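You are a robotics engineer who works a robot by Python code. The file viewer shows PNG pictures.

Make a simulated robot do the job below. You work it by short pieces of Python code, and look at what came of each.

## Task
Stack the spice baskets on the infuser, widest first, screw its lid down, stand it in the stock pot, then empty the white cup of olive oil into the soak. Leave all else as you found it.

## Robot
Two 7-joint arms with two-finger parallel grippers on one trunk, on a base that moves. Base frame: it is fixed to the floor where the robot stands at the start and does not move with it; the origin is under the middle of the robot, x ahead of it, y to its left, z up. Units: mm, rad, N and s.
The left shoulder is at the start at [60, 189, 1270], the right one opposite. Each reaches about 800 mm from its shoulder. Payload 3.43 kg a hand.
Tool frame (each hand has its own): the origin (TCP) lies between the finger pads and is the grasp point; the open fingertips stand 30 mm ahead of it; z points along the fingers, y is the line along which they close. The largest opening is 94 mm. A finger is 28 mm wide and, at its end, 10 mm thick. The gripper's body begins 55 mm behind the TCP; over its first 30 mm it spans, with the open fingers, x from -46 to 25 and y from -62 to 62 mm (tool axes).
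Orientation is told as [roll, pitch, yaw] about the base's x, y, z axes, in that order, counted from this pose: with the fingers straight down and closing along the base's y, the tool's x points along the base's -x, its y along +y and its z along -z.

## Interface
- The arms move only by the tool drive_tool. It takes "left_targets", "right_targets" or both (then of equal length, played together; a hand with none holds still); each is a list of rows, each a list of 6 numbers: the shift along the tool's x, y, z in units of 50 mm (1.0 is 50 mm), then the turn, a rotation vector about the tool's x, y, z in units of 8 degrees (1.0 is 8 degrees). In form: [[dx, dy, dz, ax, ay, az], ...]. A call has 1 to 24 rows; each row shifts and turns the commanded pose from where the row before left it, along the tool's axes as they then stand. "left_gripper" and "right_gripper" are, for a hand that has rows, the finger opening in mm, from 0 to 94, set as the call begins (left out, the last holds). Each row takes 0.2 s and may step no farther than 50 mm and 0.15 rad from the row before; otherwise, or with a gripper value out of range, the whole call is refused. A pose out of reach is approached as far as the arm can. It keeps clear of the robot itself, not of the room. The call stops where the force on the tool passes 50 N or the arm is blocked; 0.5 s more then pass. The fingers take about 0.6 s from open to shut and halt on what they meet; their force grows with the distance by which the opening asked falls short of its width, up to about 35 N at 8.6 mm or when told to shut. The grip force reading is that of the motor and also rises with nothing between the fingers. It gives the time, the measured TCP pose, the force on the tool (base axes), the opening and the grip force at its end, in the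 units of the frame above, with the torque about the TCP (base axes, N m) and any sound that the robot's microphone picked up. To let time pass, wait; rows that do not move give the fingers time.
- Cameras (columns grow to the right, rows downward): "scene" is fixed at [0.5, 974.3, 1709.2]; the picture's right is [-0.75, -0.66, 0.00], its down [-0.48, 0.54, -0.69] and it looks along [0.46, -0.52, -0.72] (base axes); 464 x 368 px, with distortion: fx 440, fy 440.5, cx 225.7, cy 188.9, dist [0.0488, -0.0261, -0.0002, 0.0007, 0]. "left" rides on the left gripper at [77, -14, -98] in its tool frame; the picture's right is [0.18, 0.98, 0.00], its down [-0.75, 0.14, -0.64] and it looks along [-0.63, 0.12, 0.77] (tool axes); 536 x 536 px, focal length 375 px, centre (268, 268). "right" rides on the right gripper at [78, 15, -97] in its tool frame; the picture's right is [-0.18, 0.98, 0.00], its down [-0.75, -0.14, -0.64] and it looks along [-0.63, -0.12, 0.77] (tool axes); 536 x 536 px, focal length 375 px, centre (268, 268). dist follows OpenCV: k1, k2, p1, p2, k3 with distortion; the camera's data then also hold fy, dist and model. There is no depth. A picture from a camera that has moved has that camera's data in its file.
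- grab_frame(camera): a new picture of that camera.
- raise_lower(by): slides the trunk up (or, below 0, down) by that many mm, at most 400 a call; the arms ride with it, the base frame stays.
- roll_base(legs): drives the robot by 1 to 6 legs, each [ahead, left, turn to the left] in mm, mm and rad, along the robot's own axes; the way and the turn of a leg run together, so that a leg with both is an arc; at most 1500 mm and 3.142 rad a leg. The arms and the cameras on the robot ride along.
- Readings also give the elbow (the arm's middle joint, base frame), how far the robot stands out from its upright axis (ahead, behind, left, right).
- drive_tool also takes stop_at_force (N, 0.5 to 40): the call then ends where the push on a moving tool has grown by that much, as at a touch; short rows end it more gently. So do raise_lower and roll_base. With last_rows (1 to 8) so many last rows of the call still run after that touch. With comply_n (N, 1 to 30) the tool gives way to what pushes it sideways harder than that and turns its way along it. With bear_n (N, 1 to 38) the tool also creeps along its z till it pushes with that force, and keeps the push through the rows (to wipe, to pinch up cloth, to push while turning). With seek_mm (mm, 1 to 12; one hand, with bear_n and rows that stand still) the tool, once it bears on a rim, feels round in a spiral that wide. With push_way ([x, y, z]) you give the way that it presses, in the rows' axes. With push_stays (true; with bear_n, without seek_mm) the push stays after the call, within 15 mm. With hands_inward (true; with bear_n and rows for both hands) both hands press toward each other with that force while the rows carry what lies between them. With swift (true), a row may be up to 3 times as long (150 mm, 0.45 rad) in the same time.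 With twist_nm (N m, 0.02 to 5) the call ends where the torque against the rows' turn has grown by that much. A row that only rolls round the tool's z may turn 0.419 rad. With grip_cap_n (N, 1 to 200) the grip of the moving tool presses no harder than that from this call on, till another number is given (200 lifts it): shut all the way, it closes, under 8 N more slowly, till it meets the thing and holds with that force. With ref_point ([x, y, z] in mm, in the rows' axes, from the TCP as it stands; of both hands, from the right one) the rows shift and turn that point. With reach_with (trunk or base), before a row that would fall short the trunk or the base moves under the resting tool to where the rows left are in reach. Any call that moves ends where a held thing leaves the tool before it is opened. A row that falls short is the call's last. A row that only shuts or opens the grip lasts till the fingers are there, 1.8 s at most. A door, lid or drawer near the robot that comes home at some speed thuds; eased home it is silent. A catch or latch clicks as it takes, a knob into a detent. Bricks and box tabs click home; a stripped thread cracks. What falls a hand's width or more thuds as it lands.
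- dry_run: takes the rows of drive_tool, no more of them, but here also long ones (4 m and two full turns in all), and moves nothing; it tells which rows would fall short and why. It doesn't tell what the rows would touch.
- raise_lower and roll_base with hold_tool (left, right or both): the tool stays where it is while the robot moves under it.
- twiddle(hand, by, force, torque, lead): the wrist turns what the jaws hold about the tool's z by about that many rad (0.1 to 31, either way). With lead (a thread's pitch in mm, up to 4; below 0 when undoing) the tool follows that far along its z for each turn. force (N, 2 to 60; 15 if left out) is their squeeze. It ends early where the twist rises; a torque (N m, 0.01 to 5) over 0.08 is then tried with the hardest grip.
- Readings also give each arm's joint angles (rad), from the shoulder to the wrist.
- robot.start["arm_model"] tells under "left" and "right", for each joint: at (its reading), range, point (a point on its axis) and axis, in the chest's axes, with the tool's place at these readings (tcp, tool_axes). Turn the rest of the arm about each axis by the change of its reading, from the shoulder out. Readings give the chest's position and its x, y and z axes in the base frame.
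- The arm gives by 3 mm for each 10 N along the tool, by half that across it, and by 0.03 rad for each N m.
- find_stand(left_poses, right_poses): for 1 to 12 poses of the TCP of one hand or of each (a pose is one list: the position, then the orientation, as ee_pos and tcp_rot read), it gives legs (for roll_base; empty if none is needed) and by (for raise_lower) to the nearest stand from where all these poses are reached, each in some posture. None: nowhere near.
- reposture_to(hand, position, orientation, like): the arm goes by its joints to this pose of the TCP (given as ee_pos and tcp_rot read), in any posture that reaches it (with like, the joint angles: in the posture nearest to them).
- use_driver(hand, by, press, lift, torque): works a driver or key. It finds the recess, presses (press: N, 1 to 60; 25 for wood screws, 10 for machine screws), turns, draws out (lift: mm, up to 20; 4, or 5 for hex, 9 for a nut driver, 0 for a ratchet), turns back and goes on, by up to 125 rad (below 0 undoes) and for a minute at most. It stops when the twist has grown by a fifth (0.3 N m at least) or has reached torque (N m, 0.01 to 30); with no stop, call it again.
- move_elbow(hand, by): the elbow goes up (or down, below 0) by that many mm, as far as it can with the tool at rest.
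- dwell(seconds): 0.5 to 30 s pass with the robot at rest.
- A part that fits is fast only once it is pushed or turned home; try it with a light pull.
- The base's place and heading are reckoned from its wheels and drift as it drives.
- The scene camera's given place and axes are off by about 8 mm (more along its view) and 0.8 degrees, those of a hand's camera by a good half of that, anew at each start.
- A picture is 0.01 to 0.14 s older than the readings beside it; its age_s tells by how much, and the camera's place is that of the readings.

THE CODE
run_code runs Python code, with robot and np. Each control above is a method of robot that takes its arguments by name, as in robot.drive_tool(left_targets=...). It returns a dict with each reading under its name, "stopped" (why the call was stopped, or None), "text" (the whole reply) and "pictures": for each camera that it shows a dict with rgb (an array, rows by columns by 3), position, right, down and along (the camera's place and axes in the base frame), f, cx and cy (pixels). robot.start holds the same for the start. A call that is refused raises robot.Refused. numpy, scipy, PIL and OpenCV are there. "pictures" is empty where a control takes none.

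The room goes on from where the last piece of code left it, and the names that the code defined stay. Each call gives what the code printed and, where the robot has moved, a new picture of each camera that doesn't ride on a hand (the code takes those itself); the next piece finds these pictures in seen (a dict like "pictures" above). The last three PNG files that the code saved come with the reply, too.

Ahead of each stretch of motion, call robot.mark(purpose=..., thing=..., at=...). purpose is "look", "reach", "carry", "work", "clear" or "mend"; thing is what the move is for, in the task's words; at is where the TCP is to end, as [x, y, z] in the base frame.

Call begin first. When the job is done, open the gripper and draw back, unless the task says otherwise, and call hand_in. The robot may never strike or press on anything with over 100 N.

Request:
begin()

```text
The code runs in /workdir/runs/start0.
t: 0.0
left_ee_pos: [143.2, 438.7, 1210.4]
left_tcp_rot: [-0.001, 0.001, -0.002]
left_ft_force: [0.4, -0.4, 0.4]
left_torque: [-0.04, 0.01, 0.02]
left_width: 94.1
left_gripper_force: 0.1
left_joint angles: [1.25, 0.01, 0.059, 2.293, 0.0, 0.78, -1.25]
left_elbow: [74.6, 234.7, 1586.7]
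right_ee_pos: [347.0, 43.3, 1225.6]
right_tcp_rot: [-0.001, 0.0, 0.0]
right_ft_force: [0.6, 0.7, 0.0]
right_torque: [-0.02, -0.01, -0.01]
right_width: 94.0
right_gripper_force: 0.0
right_joint angles: [-0.677, 0.222, 0.169, 1.798, 0.0, 0.955, 0.677]
right_elbow: [158.4, -107.6, 1557.8]
trunk travel left (down, up): [-842.0, 148.0]
robot x, y, heading: [0.2, 2.6, 0.003]
stands out: [400.0, 230.0, 501.0, 280.0]
chest position: [-0.4, 1.5, 1269.7]
chest axes: [[1.0, 0.0, -0.0004], [0.0, 1.0, -0.0012], [0.0004, 0.0012, 1.0]]
at 0 s; pictures: scene
```

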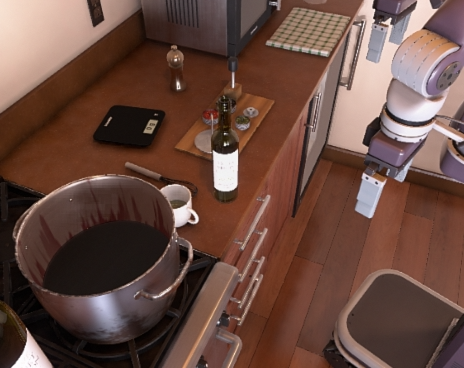

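```python
from PIL import Image
import cv2, json
print(robot.start.keys())
print(robot.start['arm_model'])
P={}
for c in ['scene','left','right']:
    r=robot.grab_frame(camera=c)
    p=r['pictures'][c]; P[c]=p
    print(c,{k:v for k,v in p.items() if k!='rgb'})
Image.fromarray(P['scene']['rgb']).resize((464*3,368*3),Image.LANCZOS).save('s.png')
Image.fromarray(P['left']['rgb']).save('l.png')
Image.fromarray(P['right']['rgb']).save('r.png')
```

```text
dict_keys(['stopped', 'text', 't', 'left_ee_pos', 'left_tcp_rot', 'left_ft_force', 'left_torque', 'left_width', 'left_gripper_force', 'left_joint angles', 'left_elbow', 'right_ee_pos', 'right_tcp_rot', 'right_ft_force', 'right_torque', 'right_width', 'right_gripper_force', 'right_joint angles', 'right_elbow', 'trunk travel left (down, up)', 'robot x, y, heading', 'stands out', 'chest position', 'chest axes', 'pictures', 'arm_model'])
{'left': {'at': [1.25, 0.00995, 0.05882, 2.29266, 0.0, 0.78016, -1.25018], 'range': [[-2.25147, 2.25147], [-0.31416, 2.70526], [-0.45379, 1.65806], [0.03491, 2.56563], [-2.86234, 2.86234], [-2.00713, 0.95993], [-3.00197, 3.00197]], 'point': [[59.5, 187.5, -99.4], [59.5, 187.4, 0.6], [59.9, 188.7, 159.4], [74.2, 231.7, 315.5], [101.2, 312.9, 278.4], [142.0, 435.8, 147.9], [142.1, 435.9, 77.9]], 'axis': [[-0.0004, -0.0012, 1.0], [-0.949, 0.3153, 0.0], [-0.949, 0.3153, 0.0], [-0.949, 0.3153, 0.0], [-0.2221, -0.6683, 0.7099], [-0.949, 0.3153, -0.0001], [-0.0004, -0.0012, 1.0]], 'slides': [False, False, False, False, False, False, False], 'tcp': [142.1, 436.1, -57.1], 'tool_axes': [[-1.0, 0.0001, -0.0004], [0.0001, 1.0, 0.0012], [0.0004, 0.0012, -1.0]]}, 'right': {'at': [-0.67806, 0.22131, 0.16842, 1.79786, 0.0, 0.954, 0.67789], 'range': [[-2.25147, 2.25147], [-0.31416, 2.70526], [-0.45379, 1.65806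], [0.03491, 2.56563], [-2.86234, 2.86234], [-2.00713, 0.95993], [-3.00197, 3.00197]], 'point': [[59.5, -190.2, -99.8], [59.5, -190.3, 0.2], [86.6, -168.6, 155.1], [158.5, -110.8, 288.9], [229.1, -53.9, 267.2], [346.0, 40.3, 161.0], [346.0, 40.4, 91.0]], 'axis': [[0.0004, 0.0012, -1.0], [-0.6272, 0.7788, 0.0006], [-0.6272, 0.7788, 0.0006], [-0.6272, 0.7788, 0.0006], [0.6355, 0.5123, -0.5777], [-0.6272, 0.7788, 0.0006], [0.0004, 0.0011, -1.0]], 'slides': [False, False, False, False, False, False, False], 'tcp': [346.0, 40.5, -44.0], 'tool_axes': [[-1.0, -0.0002, -0.0004], [-0.0002, 1.0, 0.0011], [0.0004, 0.0011, -1.0]]}}
scene {'position': array([5.0000e-01, 9.7430e+02, 1.7092e+03]), 'right': array([-0.7492, -0.6623,  0.    ]), 'down': array([-0.4783,  0.541 , -0.6918]), 'along': array([ 0.4582, -0.5183, -0.7221]), 'f': 440.0, 'cx': 225.7, 'cy': 188.9, 'fy': 440.5, 'dist': array([ 0.0488, -0.0261, -0.0002,  0.0007,  0.    ]), 'model': 'radial', 'age_s': 0.025}
left {'position': array([  66.3,  424.6, 1308.8]), 'right': array([-1.826e-01,  9.832e-01,  4.000e-04]), 'down': array([0.7539, 0.1397, 0.642 ]), 'along': array([ 0.6311,  0.1176, -0.7668]), 'f': 375.0, 'cx': 268.0, 'cy': 268.0, 'age_s': 0.027}
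right {'position': array([ 268.9,   58.4, 1321.7]), 'right': array([ 0.1812,  0.9834, -0.002 ]), 'down': array([ 0.755 , -0.1379,  0.6411]), 'along': array([ 0.6302, -0.1176, -0.7674]), 'f': 375.0, 'cx': 268.0, 'cy': 268.0, 'age_s': 0.05}
at 0 s; pictures: s.png, l.png, r.png
```

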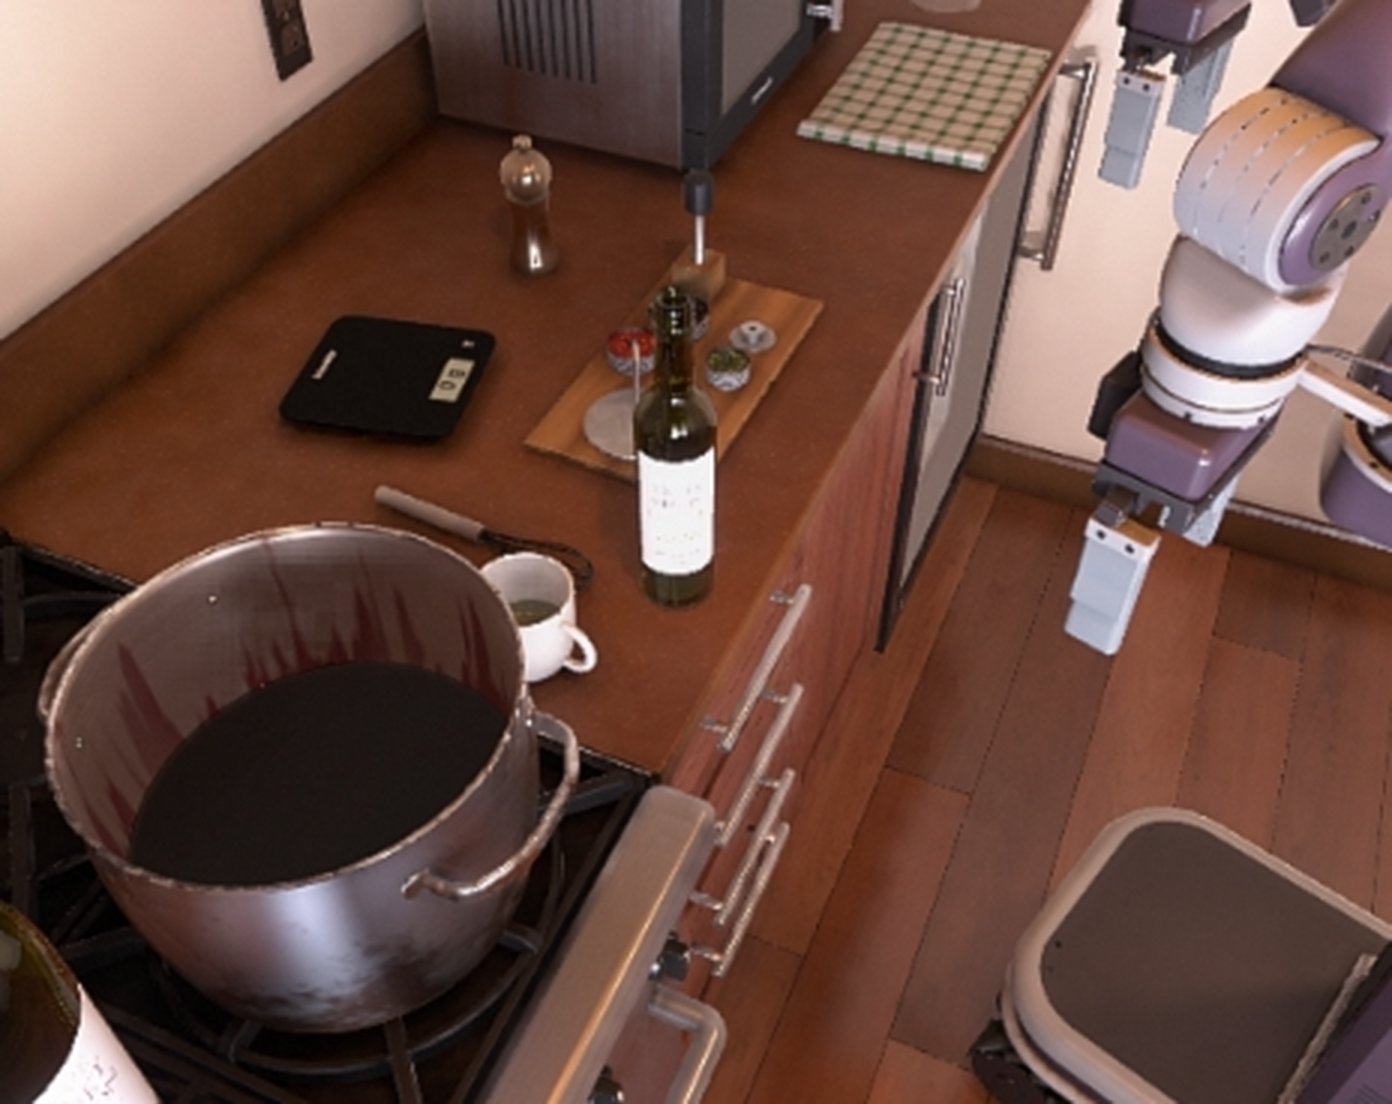

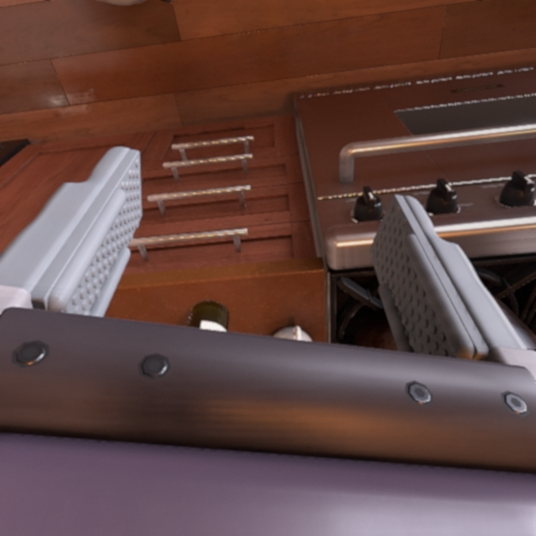

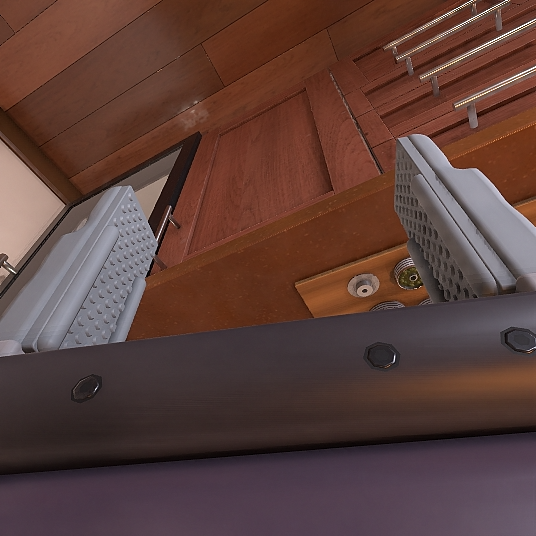

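```python
def crop(p,x0,y0,x1,y1,s,name,grid=None):
    im=Image.fromarray(p['rgb'][y0:y1,x0:x1]).resize(((x1-x0)*s,(y1-y0)*s),Image.BICUBIC)
    if grid:
        from PIL import ImageDraw
        d=ImageDraw.Draw(im)
        for x in range((x0//grid+1)*grid,x1,grid):
            X=(x-x0+.5)*s; d.line([(X,0),(X,10)],fill=(0,255,0)); d.text((X+2,10),str(x),fill=(0,255,0))
        for y in range((y0//grid+1)*grid,y1,grid):
            Y=(y-y0+.5)*s; d.line([(0,Y),(10,Y)],fill=(0,255,0)); d.text((12,Y-5),str(y),fill=(0,255,0))
    im.save(name)
def ray(p,u,v):
    if 'dist' in p:
        K=np.array([[p['f'],0,p['cx']],[0,p.get('fy',p['f']),p['cy']],[0,0,1]])
        x,y=cv2.undistortPoints(np.array([[[u,v]]],float),K,np.array(p['dist']))[0,0]
    else:
        x=(u-p['cx'])/p['f']; y=(v-p['cy'])/p['f']
    d=p['along']+x*p['right']+y*p['down']
    return np.array(p['position'],float),d/np.linalg.norm(d)
def onz(p,u,v,z):
    o,d=ray(p,u,v); return o+d*(z-o[2])/d[2]
def proj(p,X):
    X=np.asarray(X,float); q=X-p['position']
    x=q@p['right']/(q@p['along']); y=q@p['down']/(q@p['along'])
    if 'dist' in p:
        k1,k2,p1,p2,k3=p['dist']; r2=x*x+y*y; f=1+k1*r2+k2*r2*r2
        x,y=x*f+2*p1*x*y+p2*(r2+2*x*x), y*f+p1*(r2+2*y*y)+2*p2*x*y
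    return np.stack([p['f']*x+p['cx'],p.get('fy',p['f'])*y+p['cy']],-1)
def tri(*obs):
    A=np.zeros((3,3));b=np.zeros(3)
    for p,u,v in obs:
        o,d=ray(p,u,v); M=np.eye(3)-np.outer(d,d); A+=M;b+=M@o
    X=np.linalg.solve(A,b)
    return X,[round(float(np.linalg.norm(np.cross(X-ray(p,u,v)[0],ray(p,u,v)[1]))),1) for p,u,v in obs]
crop(P['scene'],165,45,285,175,9,'s.png',10)
crop(P['right'],280,230,450,330,7,'r.png',10)
crop(P['left'],160,270,340,360,6,'l.png',10)
```

```text
at 0 s; pictures: s.png, r.png, l.png
```

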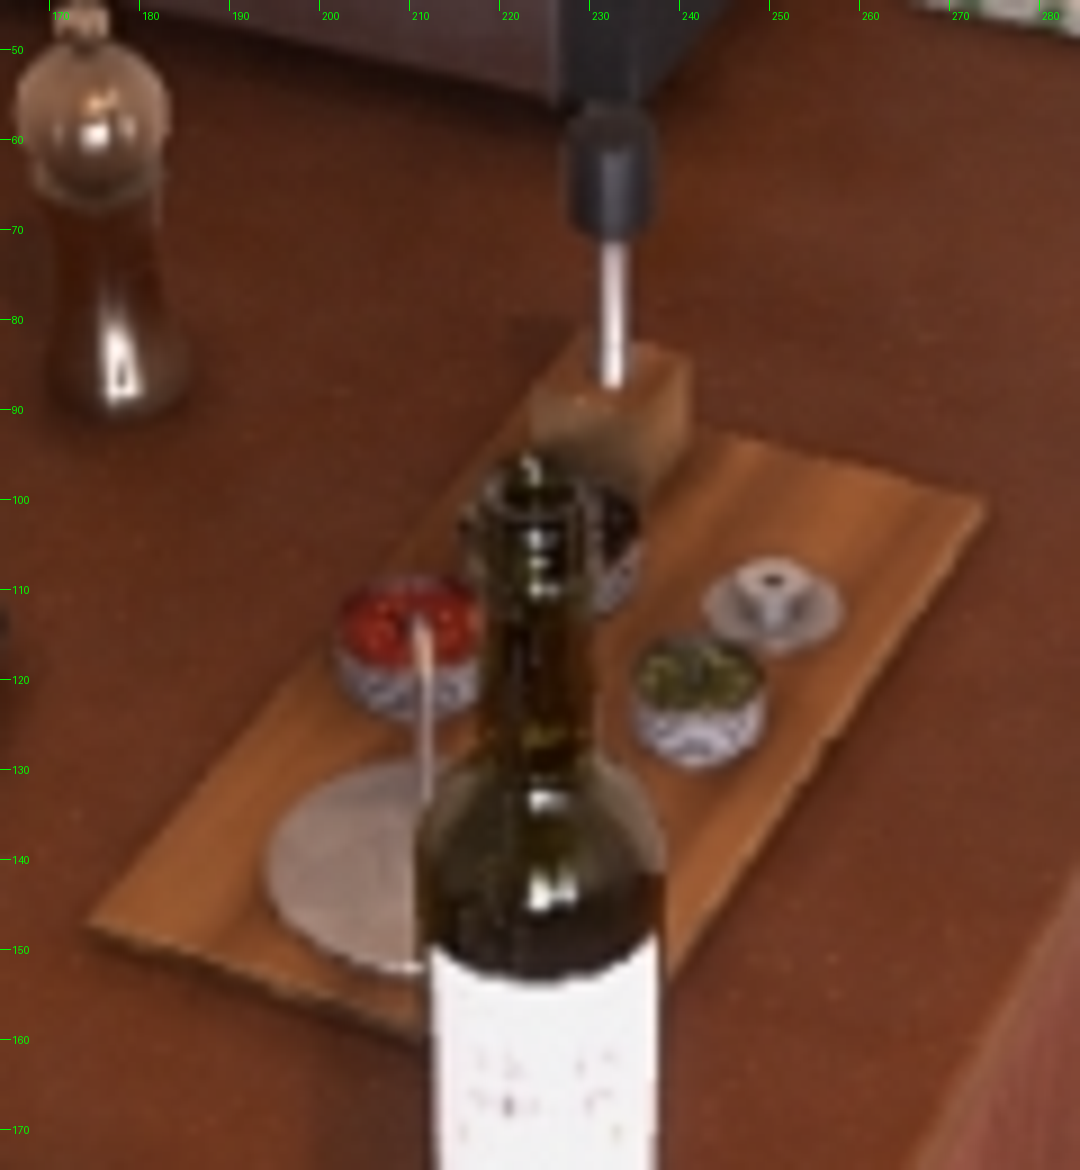

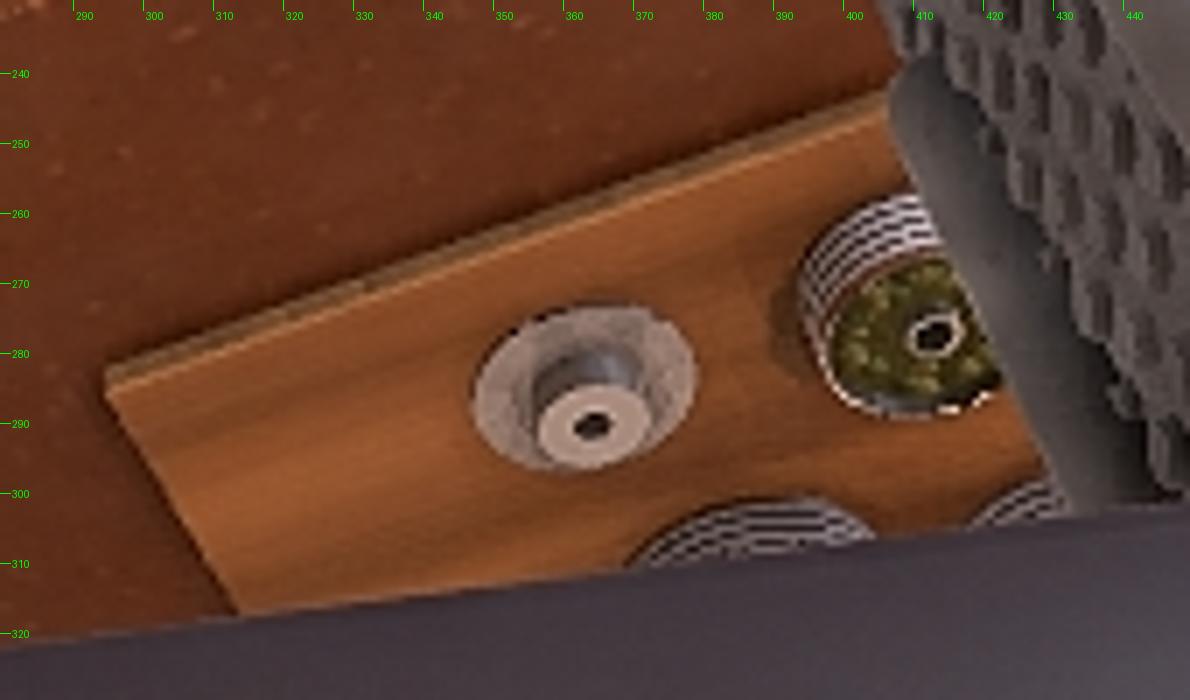

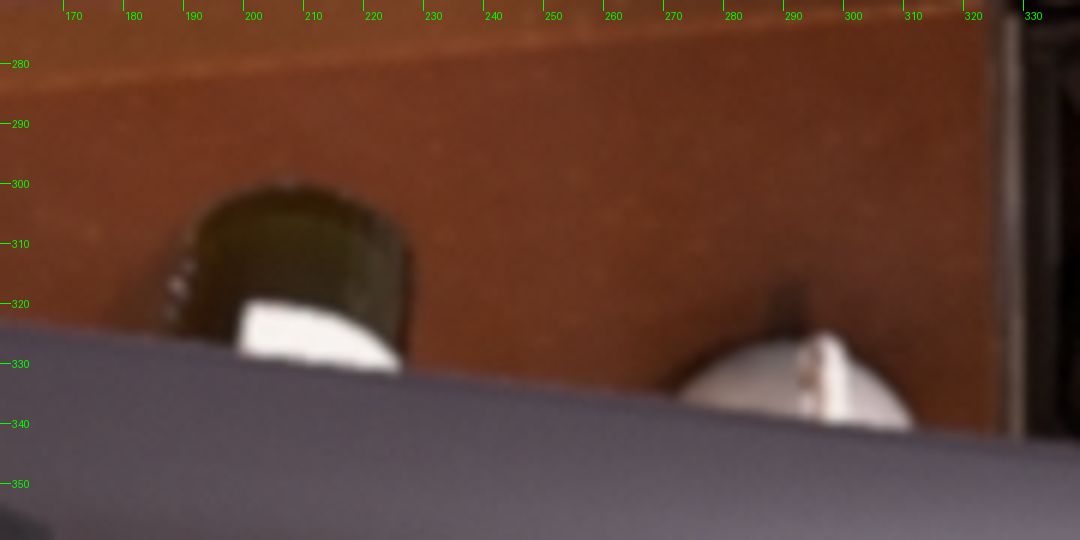

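```python
S=P['scene'];R0=P['right'];L0=P['left']
print('lid',tri((S,250.5,109),(R0,364,290.3)))
print('corner',tri((S,274,101),(R0,295,285)))
print('green',tri((S,242,119),(R0,413,277.5)))
print('bottle base near',tri((S,226,195),(L0,207,315)))
for z in [860,880,900]:
    print(z)
    for n,u,v in [('base',212,140.5),('red',210,119),('dark',226,107),('green',242,125),('lid',250.5,112),('block',232,97),('bottle',226,192),('cup',176,217),('boardc',174,147),('boardc2',274,101),('pepper',178,85),('ctr corner',218,258),('ctr edge',365,0)]:
        print(n,onz(S,u,v,z).round())
crop(S,0,150,250,368,5,'s.png',10)
```

```text
lid (array([653.20491088, 125.4035268 , 933.55096557]), [0.4, 0.4])
corner (array([638.30096826,  29.47846286, 918.75212438]), [0.2, 0.2])
green (array([632.39653116, 189.0130738 , 943.2038986 ]), [1.0, 1.0])
bottle base near (array([497.23140705, 412.43748333, 911.33315866]), [4.8, 4.8])
860
base [702. 242. 860.]
red [778. 170. 860.]
dark [782.  89. 860.]
green [683. 126. 860.]
lid [706.  57. 860.]
block [804.  34. 860.]
bottle [531. 373. 860.]
cup [568. 521. 860.]
boardc [766. 338. 860.]
boardc2 [685. -41. 860.]
pepper [990. 103. 860.]
ctr corner [406. 543. 860.]
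ctr edge [ 845. -915.  860.]
880
base [686. 259. 880.]
red [760. 188. 880.]
dark [764. 110. 880.]
green [667. 146. 880.]
lid [689.  79. 880.]
block [785.  56. 880.]
bottle [519. 387. 880.]
cup [555. 532. 880.]
boardc [748. 353. 880.]
boardc2 [669. -17. 880.]
pepper [966. 124. 880.]
ctr corner [396. 553. 880.]
ctr edge [ 825. -871.  880.]
900
base [669. 277. 900.]
red [741. 207. 900.]
dark [745. 130. 900.]
green [651. 166. 900.]
lid [672. 100. 900.]
block [766.  78. 900.]
bottle [506. 401. 900.]
cup [542. 542. 900.]
boardc [730. 368. 900.]
boardc2 [653.   7. 900.]
pepper [943. 144. 900.]
ctr corner [387. 563. 900.]
ctr edge [ 805. -826.  900.]
at 0 s; pictures: s.png
```

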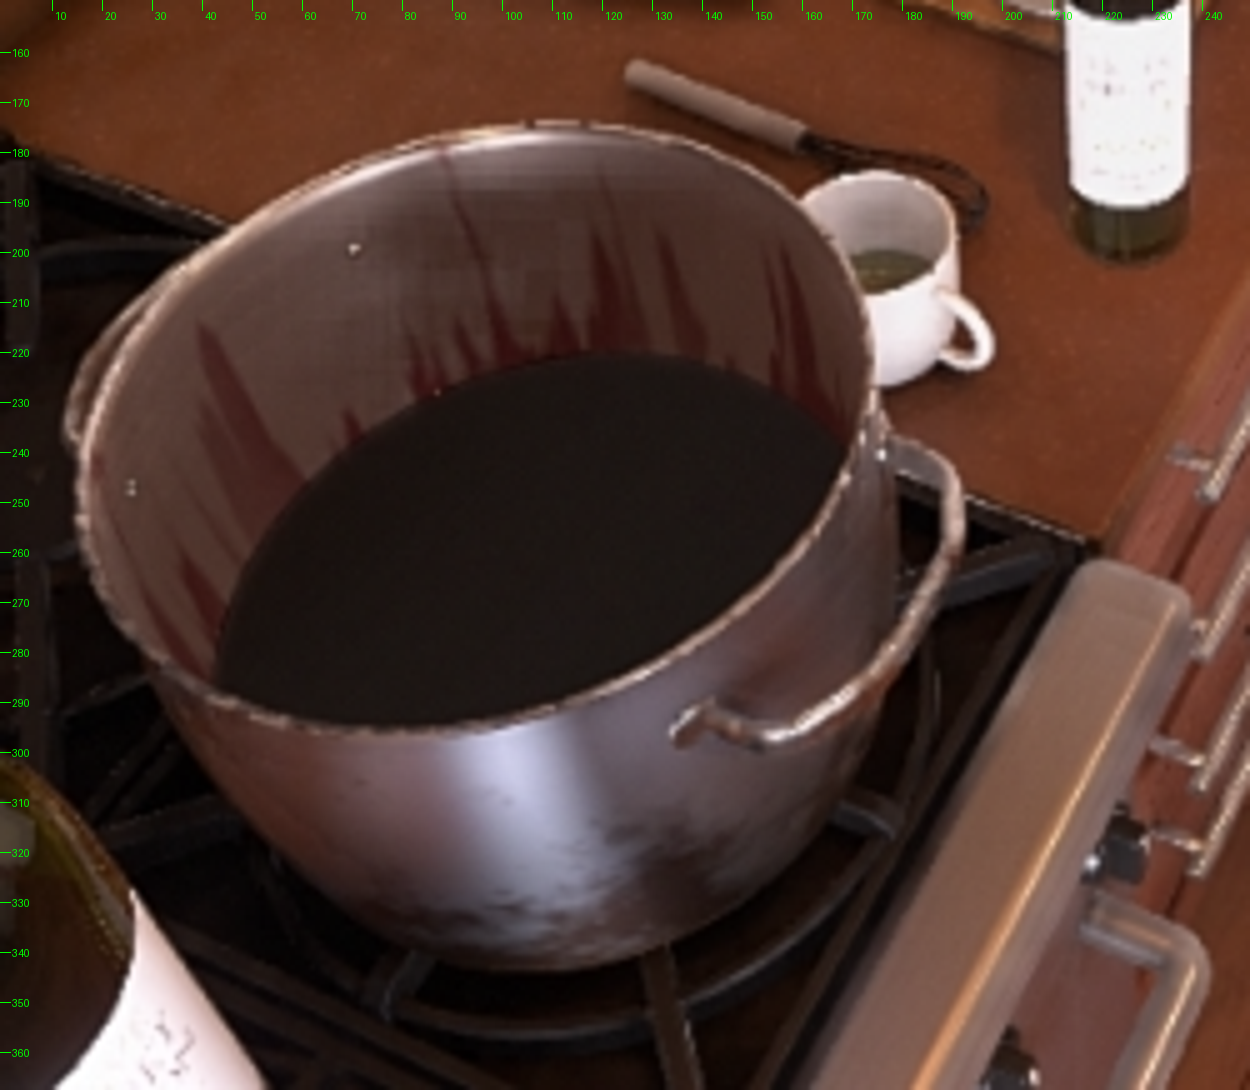

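```python
from scipy.spatial.transform import Rotation as Rot
from scipy.optimize import least_squares
def fitcircle(p,pts,z):
    Q=np.array([onz(p,u,v,z)[:2] for u,v in pts])
    f=lambda c:np.linalg.norm(Q-c[:2],axis=1)-c[2]
    s=least_squares(f,[*Q.mean(0),50]); return s.x.round(1),np.abs(s.fun).max().round(1)
rim=[(110,174),(80,179.5),(50,193),(25,218),(15.5,250),(25,276),(50,292),(80,296),(110,291.5),(140,277),(162,256),(174,222),(166,197),(140,178.5)]
for z in [1050,1100,1150]: print(z,fitcircle(S,rim,z))
bot=[(70,334),(90,341.5),(110,343.5),(130,340),(150,329),(165,314)]
for z in [920,940,960]: print('bot',z,fitcircle(S,bot,z))
liq=[(43,282),(50,259),(70,238),(95,225),(125,220),(150,225),(168,238)]
for z in [980,1000,1020,1040,1060]: print('liq',z,fitcircle(S,liq,z))
for z in [100,200,300]:
    print('base',z,[onz(S,u,v,z).round() for u,v in [(335,325),(372,275),(392,270),(460,308),(345,355),(326,355)]])
print('ctr edge',[onz(S,u,v,908).round() for u,v in [(218,258),(250,203),(283,150),(330,62),(362,0)]])
print('ctr edge L',[onz(L0,u,v,908).round() for u,v in [(160,284),(240,277),(320,270)]])
print('ctr edge R',[onz(R0,u,v,908).round() for u,v in [(146,291),(270,236),(390,184),(530,123)]])
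print('oven handle',tri((S,241,343),(L0,347,150)))
print('drawer handle',tri((S,241.5,249),(L0,247,232)),tri((S,268,196),(L0,128,243)))
print('bottle top',[onz(S,223.5,99,z).round() for z in (1150,1180,1200,1220)])
print('tool top',[onz(S,232.3,59,z).round() for z in (1000,1030,1060)], [onz(S,232.5,87.5,z).round() for z in (940,950,960)])
print('rod top',[onz(S,211.3,113.5,z).round() for z in (990,1010,1030)], onz(S,212,140.5,922).round())
```

```text
1050 (array([534.5, 740.2, 146. ]), np.float64(2.0))
1100 (array([494. , 758. , 134.9]), np.float64(1.8))
1150 (array([453.5, 775.7, 123.9]), np.float64(1.7))
bot 920 (array([488.6, 759.4, 124.2]), np.float64(1.5))
bot 940 (array([476.2, 764.9, 121. ]), np.float64(1.5))
bot 960 (array([463.8, 770.3, 117.9]), np.float64(1.5))
liq 980 (array([482.2, 762.5, 128.9]), np.float64(1.5))
liq 1000 (array([469. , 768.3, 125.4]), np.float64(1.5))
liq 1020 (array([455.8, 774.1, 121.8]), np.float64(1.4))
liq 1040 (array([442.6, 779.9, 118.3]), np.float64(1.4))
liq 1060 (array([429.4, 785.7, 114.8]), np.float64(1.3))
base 100 [array([219.,  86., 100.]), array([ 222., -213.,  100.]), array([ 171., -292.,  100.]), array([-110., -307.,  100.]), array([129., 164., 100.]), array([181., 210., 100.])]
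base 200 [array([205., 141., 200.]), array([ 209., -139.,  200.]), array([ 161., -213.,  200.]), array([-103., -227.,  200.]), array([121., 214., 200.]), array([170., 258., 200.])]
base 300 [array([192., 197., 300.]), array([195., -65., 300.]), array([ 150., -135.,  300.]), array([ -97., -147.,  300.]), array([113., 264., 300.]), array([159., 305., 300.])]
ctr edge [array([383., 567., 908.]), array([433., 396., 908.]), array([489., 184., 908.]), array([ 641., -293.,  908.]), array([ 807., -800.,  908.])]
ctr edge L [array([454., 338., 908.]), array([420., 450., 908.]), array([386., 558., 908.])]
ctr edge R [array([ 620., -195.,  908.]), array([554.,   8., 908.]), array([505., 164., 908.]), array([458., 312., 908.])]
oven handle (array([285.30047578, 602.08993558, 697.13205744]), [5.1, 5.1])
drawer handle (array([407.93559667, 455.08164224, 806.84700872]), [2.7, 2.7]) (array([470.36696253, 263.72856872, 802.20347844]), [1.7, 1.7])
bottle top [array([ 539.,  373., 1150.]), array([ 510.,  405., 1180.]), array([ 491.,  427., 1200.]), array([ 471.,  448., 1220.])]
tool top [array([ 803.,   35., 1000.]), array([ 769.,   75., 1030.]), array([ 735.,  115., 1060.])] [array([760.,  83., 940.]), array([751.,  95., 950.]), array([741., 106., 960.])]
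rod top [array([673., 273., 990.]), array([ 654.,  292., 1010.]), array([ 635.,  312., 1030.])] [651. 296. 922.]
at 0 s; pictures: none, as the robot has not moved
```

```python
AM=robot.start['arm_model']
R0m=np.diag([-1.,1,-1])
def rpy2R(r): return Rot.from_euler('xyz',r).as_matrix()@R0m
def R2rpy(R): return Rot.from_matrix(R@R0m).as_euler('xyz')
def fk(hand,q,pts=False):
    m=AM[hand]; Rr=np.eye(3); t=np.zeros(3); J=[]
    for i in range(7):
        a=np.array(m['axis'][i]); a=a/np.linalg.norm(a); p=np.array(m['point'][i])
        J.append(Rr@p+t)
        Ri=Rot.from_rotvec(a*(q[i]-m['at'][i])).as_matrix()
        t=Rr@(p-Ri@p)+t; Rr=Rr@Ri
    X=Rr@np.array(m['tcp'])+t; Rt=Rr@np.array(m['tool_axes']).T
    return (X,Rt,np.array(J)) if pts else (X,Rt)
def Rz(a): return Rot.from_euler('z',a).as_matrix()
def ik(hand,X,Rt,stand,q0=None):
    # stand=(x,y,heading,chest z)
    Rc=Rz(stand[2]); c=np.array([stand[0],stand[1],stand[3]])
    Xc=Rc.T@(np.array(X)-c); Rtc=Rc.T@Rt
    rg=np.array(AM[hand]['range']); 
    q0=np.array(AM[hand]['at'] if q0 is None else q0); q0=np.clip(q0,rg[:,0]+.021,rg[:,1]-.021)
    def f(q):
        x,r=fk(hand,q); return np.r_[x-Xc,200*Rot.from_matrix(r@Rtc.T).as_rotvec(),0.3*(q-q0)]
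    s=least_squares(f,q0,bounds=(rg[:,0]+.02,rg[:,1]-.02))
    return s.x,round(float(np.linalg.norm(s.fun[:6])),1)
TH=0.303
def uw(u,w,z): return Rz(TH)@np.array([u,w,z],float)
def touw(X): return Rz(-TH)@np.array(X,float)
for cz in [1270,1330,1380]:
  st=(*uw(255,80,0)[:2],TH,cz); print(cz)
  for h,n,u,w,z in [('right','red',758,-1,945),('right','dark',739,-74,945),('right','inf hi',711,86,1070),('right','inf',711,86,945),('left','lid',661,-75,945),('left','inf hi',711,86,1060),('left','pot',694,578,1010),('left','pot hi',694,578,1240),('left','mid hi',760,300,1240)]:
    q,e=ik(h,uw(u,w,z),rpy2R([0,0,TH]),st); print('  ',h,n,q.round(2),e)
```

```text
1270
   right red [-0.24  0.99  0.29  1.35 -0.    0.51  0.24] 0.0
   right dark [-0.09  0.9   0.36  1.47 -0.    0.41  0.09] 0.0
   right inf hi [-0.46  0.67  0.26  1.54 -0.    0.68  0.46] 0.0
   right inf [-0.46  0.95  0.32  1.41 -0.    0.46  0.46] 0.0
   left lid [-0.78  1.17  0.04  1.33  0.    0.59  0.78] 0.0
   left inf hi [-0.43  0.76  0.09  1.68  0.    0.62  0.43] 0.0
   left pot [ 0.69  1.03  0.02  1.4   0.    0.69 -0.69] 0.0
   left pot hi [ 0.69  0.65 -0.22  1.61  0.    0.94 -0.69] 33.2
   left mid hi [ 0.07  0.56 -0.22  1.76  0.    0.94 -0.07] 22.1
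1330
   right red [-0.24  1.17  0.28  1.25 -0.    0.45  0.24] 0.0
   right dark [-0.09  1.08  0.36  1.36 -0.    0.35  0.09] 0.0
   right inf hi [-0.46  0.79  0.3   1.49 -0.    0.56  0.46] 0.0
   right inf [-0.46  1.12  0.32  1.3  -0.    0.4   0.46] 0.0
   left lid [-0.78  1.34  0.03  1.22  0.    0.55  0.78] 0.0
   left inf hi [-0.43  0.89  0.12  1.63  0.    0.5   0.43] 0.0
   left pot [ 0.69  1.17  0.04  1.33  0.    0.61 -0.69] 0.0
   left pot hi [ 0.69  0.79 -0.22  1.57  0.    0.94 -0.69] 13.4
   left mid hi [ 0.07  0.7  -0.21  1.71  0.    0.94 -0.07] 0.3
1380
   right red [-0.24  1.33  0.25  1.13 -0.    0.43  0.24] 0.0
   right dark [-0.08  1.24  0.33  1.25 -0.    0.32  0.09] 0.0
   right inf hi [-0.46  0.91  0.32  1.43 -0.    0.48  0.46] 0.0
   right inf [-0.46  1.29  0.29  1.19 -0.    0.38  0.46] 0.0
   left lid [-0.78  1.51  0.01  1.09  0.    0.54  0.78] 0.0
   left inf hi [-0.43  1.01  0.14  1.57  0.    0.42  0.43] 0.0
   left pot [ 0.69  1.31  0.03  1.24  0.    0.57 -0.69] 0.0
   left pot hi [ 0.69  0.82 -0.04  1.43  0.    0.93 -0.69] 0.0
   left mid hi [ 0.07  0.67  0.01  1.64  0.    0.81 -0.07] 0.0
at 0 s; pictures: none, as the robot has not moved
```

```python
def leg_to(cur,x,y,h):
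    d=Rz(-cur[2])[:2,:2]@(np.array([x,y])-cur[:2]); th=h-cur[2]
    V=np.eye(2) if abs(th)<1e-4 else np.array([[np.sin(th)/th,-(1-np.cos(th))/th],[(1-np.cos(th))/th,np.sin(th)/th]])
    return [*map(float,np.linalg.solve(V,d)),float(th)]
cur=np.array(robot.start['robot x, y, heading'])
lg=leg_to(cur,*uw(255,80,0)[:2],TH); print(lg)
robot.mark(purpose='reach',thing='spice baskets',at=[float(v) for v in uw(602,123,1226)])
last=robot.roll_base(legs=[lg]); print(last['text'])
def snap(c,name=None):
    p=robot.grab_frame(camera=c)['pictures'][c]
    if name: Image.fromarray(p['rgb']).resize((p['rgb'].shape[1]*2,p['rgb'].shape[0]*2),Image.BICUBIC).save(name)
    return p
R1=snap('right','r.png'); L1=snap('left','l.png')
```

```text
[240.48847859130134, 115.10040434759605, 0.3]
t: 2.0
left_ee_pos: [225.6, 604.6, 1211.9]
left_tcp_rot: [0.001, -0.003, 0.3]
left_ft_force: [-0.4, 0.6, -0.8]
left_torque: [-0.03, 0.01, 0.0]
left_width: 94.1
left_gripper_force: 0.1
left_joint angles: [1.25, 0.007, 0.058, 2.295, 0.0, 0.782, -1.248]
left_elbow: [223.3, 391.8, 1585.5]
right_ee_pos: [536.2, 286.5, 1227.5]
right_tcp_rot: [-0.002, -0.001, 0.299]
right_ft_force: [-0.1, 0.3, 0.2]
right_torque: [-0.02, 0.0, 0.02]
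right_width: 94.0
right_gripper_force: 0.1
right_joint angles: [-0.677, 0.218, 0.169, 1.801, 0.0, 0.955, 0.677]
right_elbow: [403.3, 90.0, 1558.3]
trunk travel left (down, up): [-842.0, 148.0]
robot x, y, heading: [218.3, 150.4, 0.3]
stands out: [397.0, 251.0, 498.0, 281.0]
chest position: [218.0, 145.8, 1271.0]
chest axes: [[0.9558, 0.294, 0.0018], [-0.294, 0.9558, 0.0005], [-0.0015, -0.001, 1.0]]
at 2 s; pictures: scene, r.png, l.png
```

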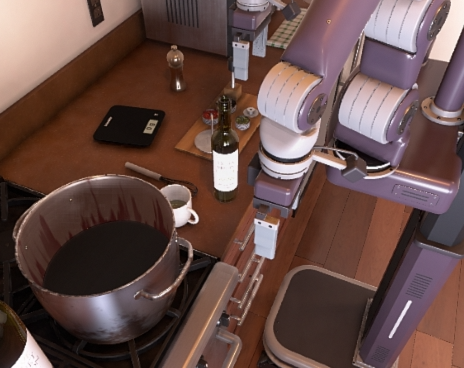

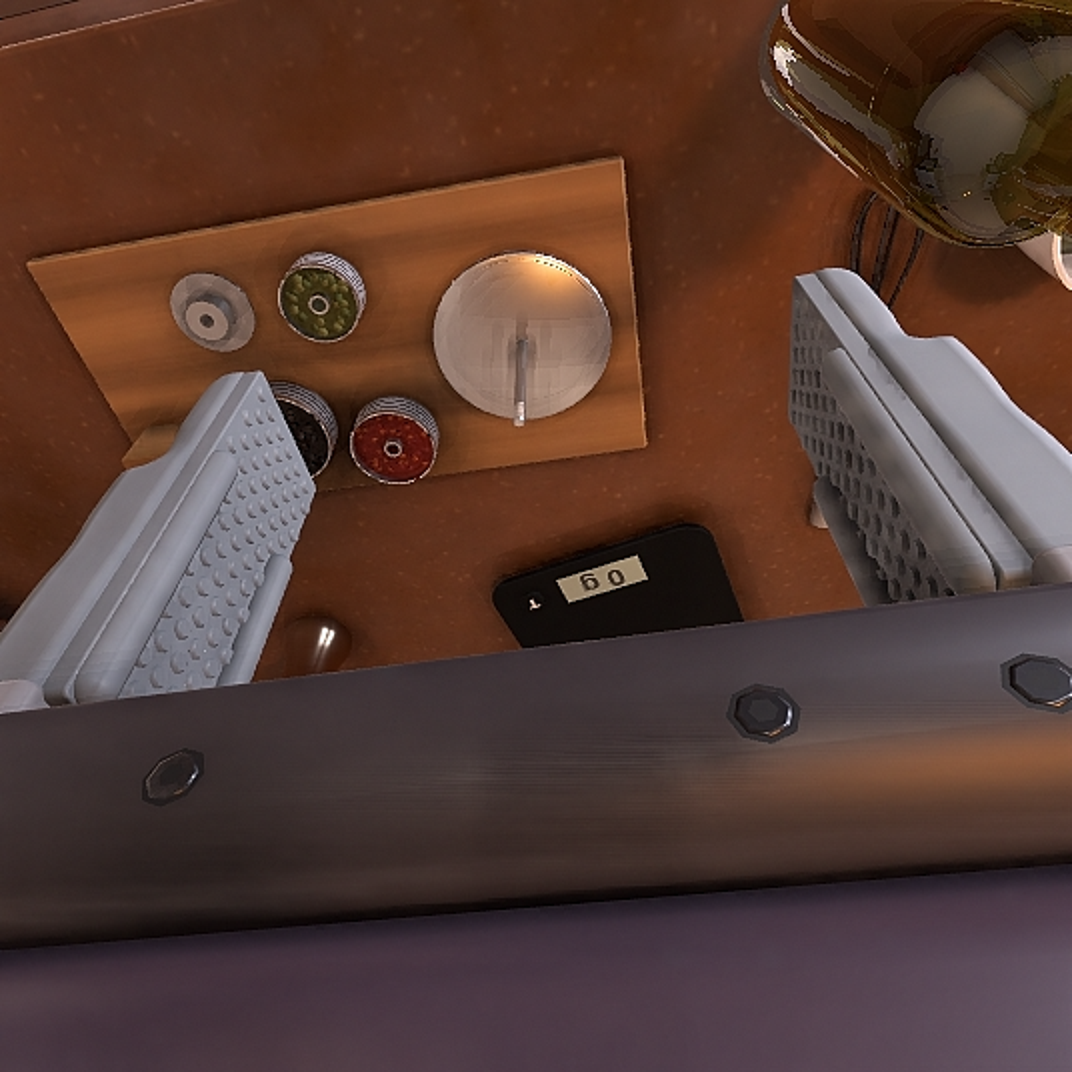

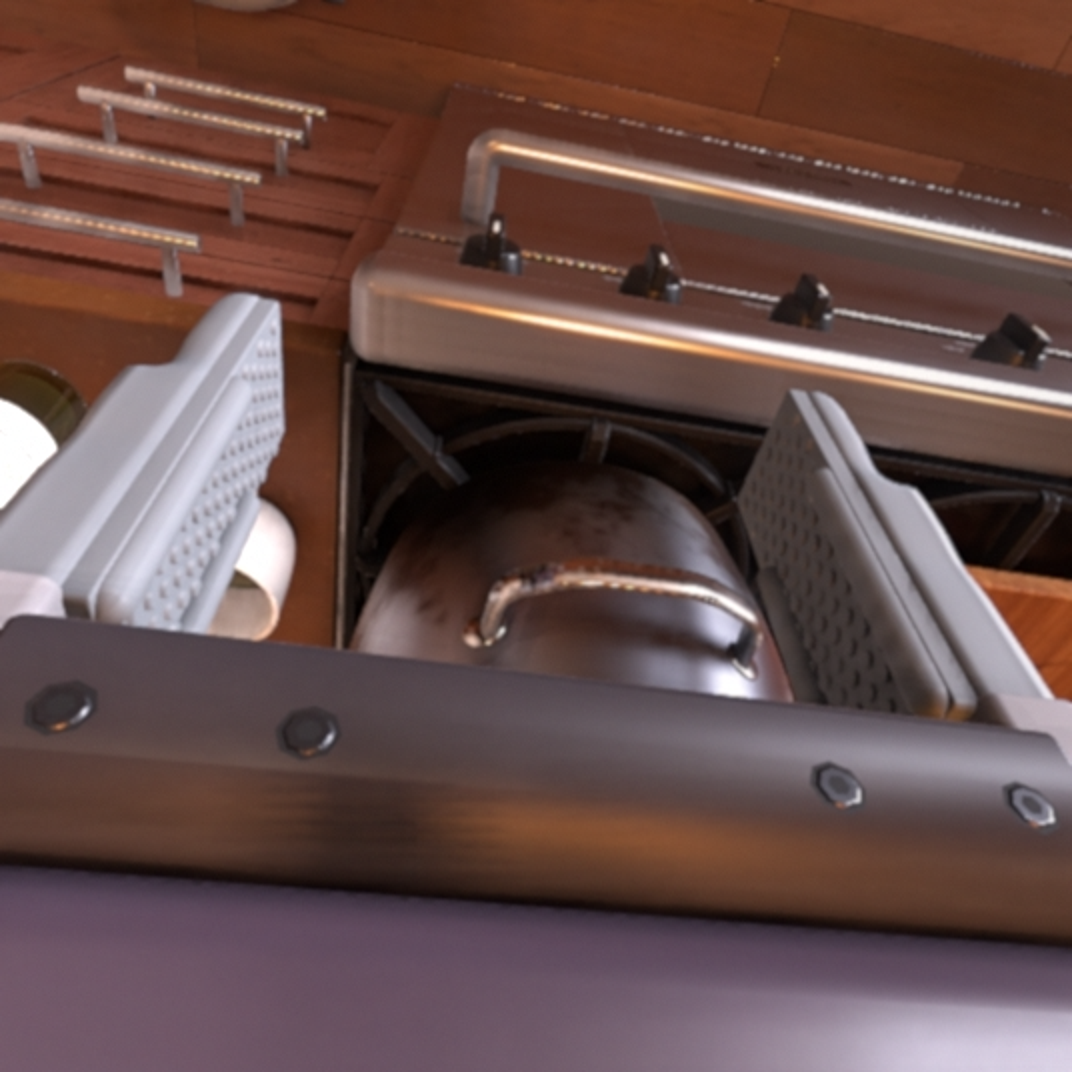

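```python
crop(R1,75,115,235,255,8,'r.png',10)
crop(R1,205,115,320,225,9,'r2.png',10)
```

```text
at 2 s; pictures: r.png, r2.png
```

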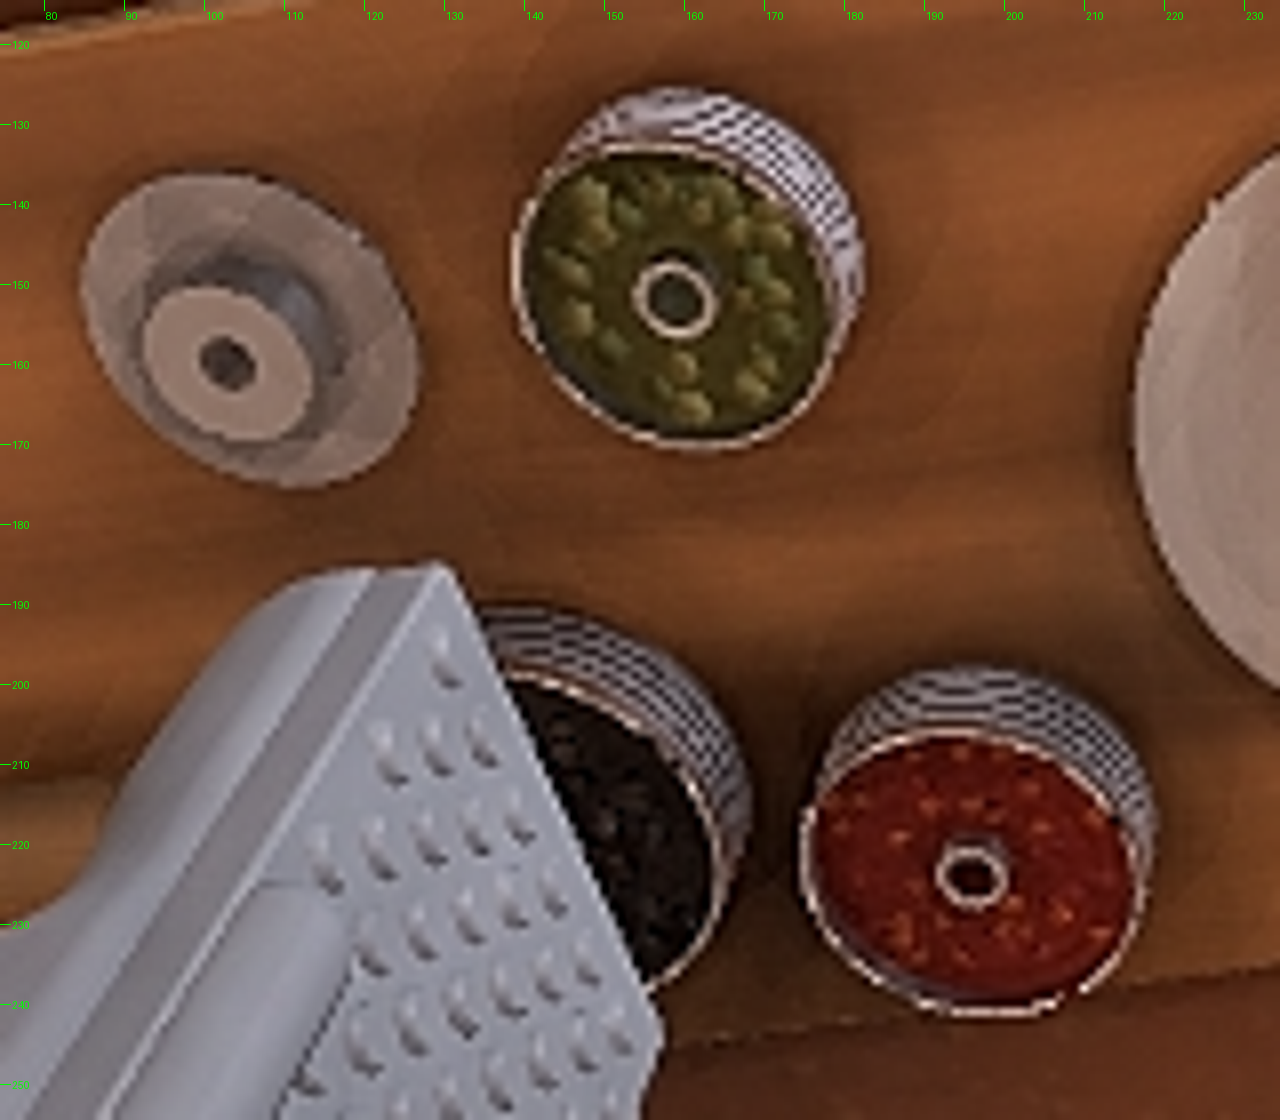

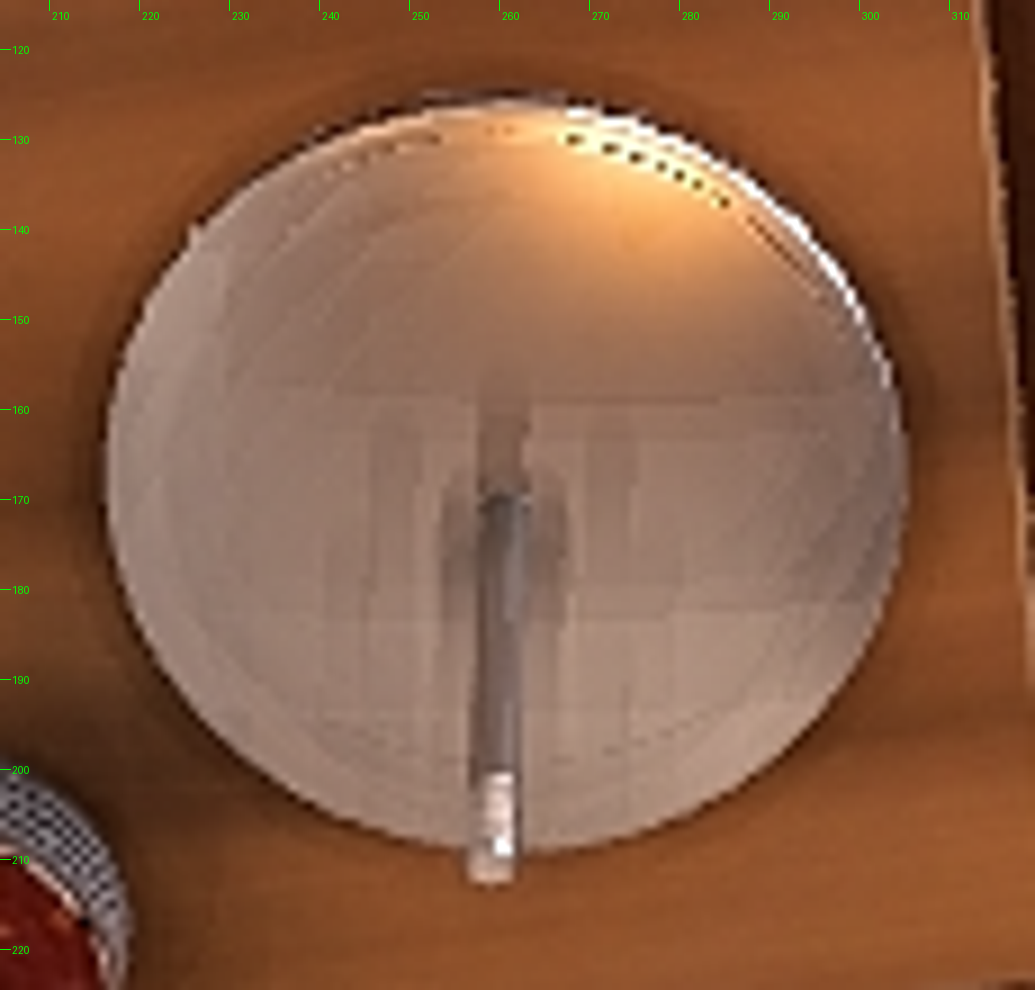

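```python
print('lid',tri((R1,103,160),(R0,364,290.3)),tri((R1,103,160),(S,250.5,109)))
print('green',tri((R1,159,151.7),(R0,413,277.5)),tri((R1,159,151.7),(S,242,119)))
print('corner',tri((R1,13.5,131),(R0,295,285)),tri((R1,13.5,131),(S,274,101)))
print('red',tri((R1,196,224),(S,210,114.5)))
print('rodtop',tri((R1,259,211),(S,211.3,113.5)))
print('corner2',tri((R1,323,222),(S,174,147)))
g=[(138.5,148),(142,138),(155,132.5),(168,136),(177,146),(179,154),(174,166),(162,170.5),(148,166),(141,158)]
r=[(174.7,221),(179,211),(194,205.3),(208,210),(217,223),(213,236),(199,241.5),(185,238),(177,230)]
d=[(138,198.3),(147,200.5),(157,207),(163,216),(164.7,225),(162,233),(156,238.5)]
b=[(216,167),(222,145),(240,130.5),(261,126),(285,133.5),(300,149),(305.3,167),(297,193),(280,205),(260,209.5),(237,203),(222,189)]
l=[(84.5,150),(89,139.5),(100,136),(115,140.5),(123,149),(127,161),(123,171.5),(111,175.5),(97,171),(88,162)]
k=[(92.3,158),(95,152),(101,150),(109,153),(113.7,162),(111,168),(105,169.7),(96,166)]
for z in [943]:
    print('g',fitcircle(R1,g,z),'r',fitcircle(R1,r,z),'d',fitcircle(R1,d,z))
print('base',fitcircle(R1,b,923),'lid',fitcircle(R1,l,921),'knob',fitcircle(R1,k,935))
for z in [990,1000,1010,1020]: print(onz(R1,259,211,z).round(1),onz(R1,259.5,201,z).round(1))
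print(onz(R1,260.3,170.5,923))
```

```text
lid (array([643.92163364, 122.96722957, 943.99161367]), [1.4, 1.4]) (array([657.60224293, 115.19905587, 925.01589325]), [3.1, 3.1])
green (array([623.94281389, 185.0620151 , 952.35237394]), [1.5, 1.5]) (array([635.52135988, 181.2024247 , 936.72605721]), [3.2, 3.2])
corner (array([628.53179032,  29.73286916, 931.03499953]), [1.1, 1.1]) (array([641.65821885,  17.68308802, 910.36550502]), [3.7, 3.7])
red (array([729.31957934, 217.42935821, 926.71985333]), [1.7, 1.7])
rodtop (array([ 652.23881641,  291.41627006, 1008.63012105]), [2.4, 2.4])
corner2 (array([715.14985748, 378.98948041, 914.62789989]), [1.2, 1.2])
g (array([630. , 181.4,  21. ]), np.float64(0.4)) r (array([716.6, 219.6,  25.8]), np.float64(0.4)) d (array([718.7, 151.7,  30.6]), np.float64(0.4))
base (array([648.5, 290.7,  51.2]), np.float64(0.7)) lid (array([651.8, 116.5,  23.2]), np.float64(0.3)) knob (array([649.7, 118.3,  11.4]), np.float64(0.5))
[660.9 291.5 990. ] [649.2 290.9 990. ]
[ 654.8  291.1 1000. ] [ 643.4  290.5 1000. ]
[ 648.7  290.7 1010. ] [ 637.7  290.1 1010. ]
[ 642.6  290.3 1020. ] [ 631.9  289.7 1020. ]
[647.99161843 290.50545793 923.        ]
at 2 s; pictures: none, as the robot has not moved
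```

```python
from scipy.spatial.transform import Slerp
def pose(h,r=None):
    r=r or last
    return np.array(r[h+'_ee_pos'],float),rpy2R(r[h+'_tcp_rot'])
def ori(yaw,tilt=0.):
    # tilt>0: hand's body leans toward the tool's +x (camera) side
    return rpy2R([0,0,yaw])@Rot.from_euler('y',-tilt).as_matrix()
def path(p0,R0,wps,n=None,vmax=38,wmax=0.125,ease=True,blend=0):
    Ps=[np.array(p0,float)]+[np.array(w[0],float) for w in wps]; Rs=[R0]+[w[1] for w in wps]
    d=[max(np.linalg.norm(Ps[i+1]-Ps[i])/vmax,Rot.from_matrix(Rs[i].T@Rs[i+1]).magnitude()/wmax,1e-3) for i in range(len(wps))]
    s=np.r_[0,np.cumsum(d)]; T=s[-1]
    if n is None: n=int(np.ceil(T+(1.0 if ease and T>1 else 0)))
    w=np.ones(n)
    if ease and n>=3: w[0]=w[-1]=0.5
    t=np.cumsum(w)/w.sum()*T; t[-1]=T
    sl=Slerp(s,Rot.from_matrix(Rs)); Ps=np.array(Ps)
    return [(np.array([np.interp(x,s,Ps[:,k]) for k in range(3)]),sl(min(x,T)).as_matrix()) for x in t]
def rows(p0,R0,poses):
    out=[];p,R=p0,R0
    for q,Q in poses:
        out.append([*map(float,R.T@(q-p)/50),*map(float,Rot.from_matrix(R.T@Q).as_rotvec()/np.radians(8))]); p,R=q,Q
    return out
def show(r,hands=('left','right')):
    print('t',r['t'],'stopped',r['stopped'])
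    for h in hands:
        print(h,r[h+'_ee_pos'],'uw',touw(r[h+'_ee_pos']).round(1),r[h+'_tcp_rot'],'F',r[h+'_ft_force'],'T',r[h+'_torque'],'w',r[h+'_width'],'gf',r[h+'_gripper_force'],'q',r[h+'_joint angles'])
    known=('t:','left_','right_','trunk','robot x','stands out','chest')
    for ln in r['text'].split('\n'):
        if not ln.startswith(known): print('  >',ln)
def go(h,wps,grip=None,n=None,vmax=38,wmax=0.125,ease=True,dry=False,extra=0,**kw):
    global last
    p0,R0=pose(h); rw=rows(p0,R0,path(p0,R0,wps,n,vmax,wmax,ease))+[[0]*6]*extra
    a={h+'_targets':rw}
    if dry: 
        print(robot.dry_run(**a)['text']); return
    if grip is not None: a[h+'_gripper']=grip
    last=robot.drive_tool(**a,**kw); show(last,(h,)); return last
def mark(purpose,thing,at): robot.mark(purpose=purpose,thing=thing,at=[round(float(v),1) for v in at])
OBS=[]
def look(h,name=None):
    global last
    r=robot.grab_frame(camera=h); p=r['pictures'][h]
    rr=r if h+'_ee_pos' in r else last
    p['tcp'],p['R']=pose(h,rr)
    if name: Image.fromarray(p['rgb']).resize((1072,1072),Image.BICUBIC).save(name)
    return p
R1['tcp'],R1['R']=pose('right'); L1['tcp'],L1['R']=pose('left')
YB=TH-np.pi/2; TB=np.radians(17)
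print(ori(YB,TB).round(2))
pre=np.array([718.,152,1095])+uw(0,15,0)
mid=np.array([630.,205,1130])
go('right',[(mid,ori(-0.25,0.06)),(pre,ori(YB,TB))],dry=True)
mark('reach','widest spice basket',[718,152,952])
go('right',[(mid,ori(-0.25,0.06))])
R2=look('right','r.png')
```

```text
[[-0.29  0.95  0.09]
 [ 0.91  0.3  -0.28]
 [-0.29  0.   -0.96]]
every row is in reach
t 4.4 stopped None
right [633.2, 207.8, 1126.5] uw [ 666.4    9.4 1126.5] [-0.001, -0.061, -0.245] F [-0.3, -0.6, -0.5] T [0.02, -0.02, -0.01] w 94.0 gf 0.1 q [-0.363, 0.333, 0.314, 1.843, -0.082, 0.614, 0.972]
  > right joints allow a turn about the tool's z of: [1.92, -3.84]
at 4 s; pictures: scene, r.png
```

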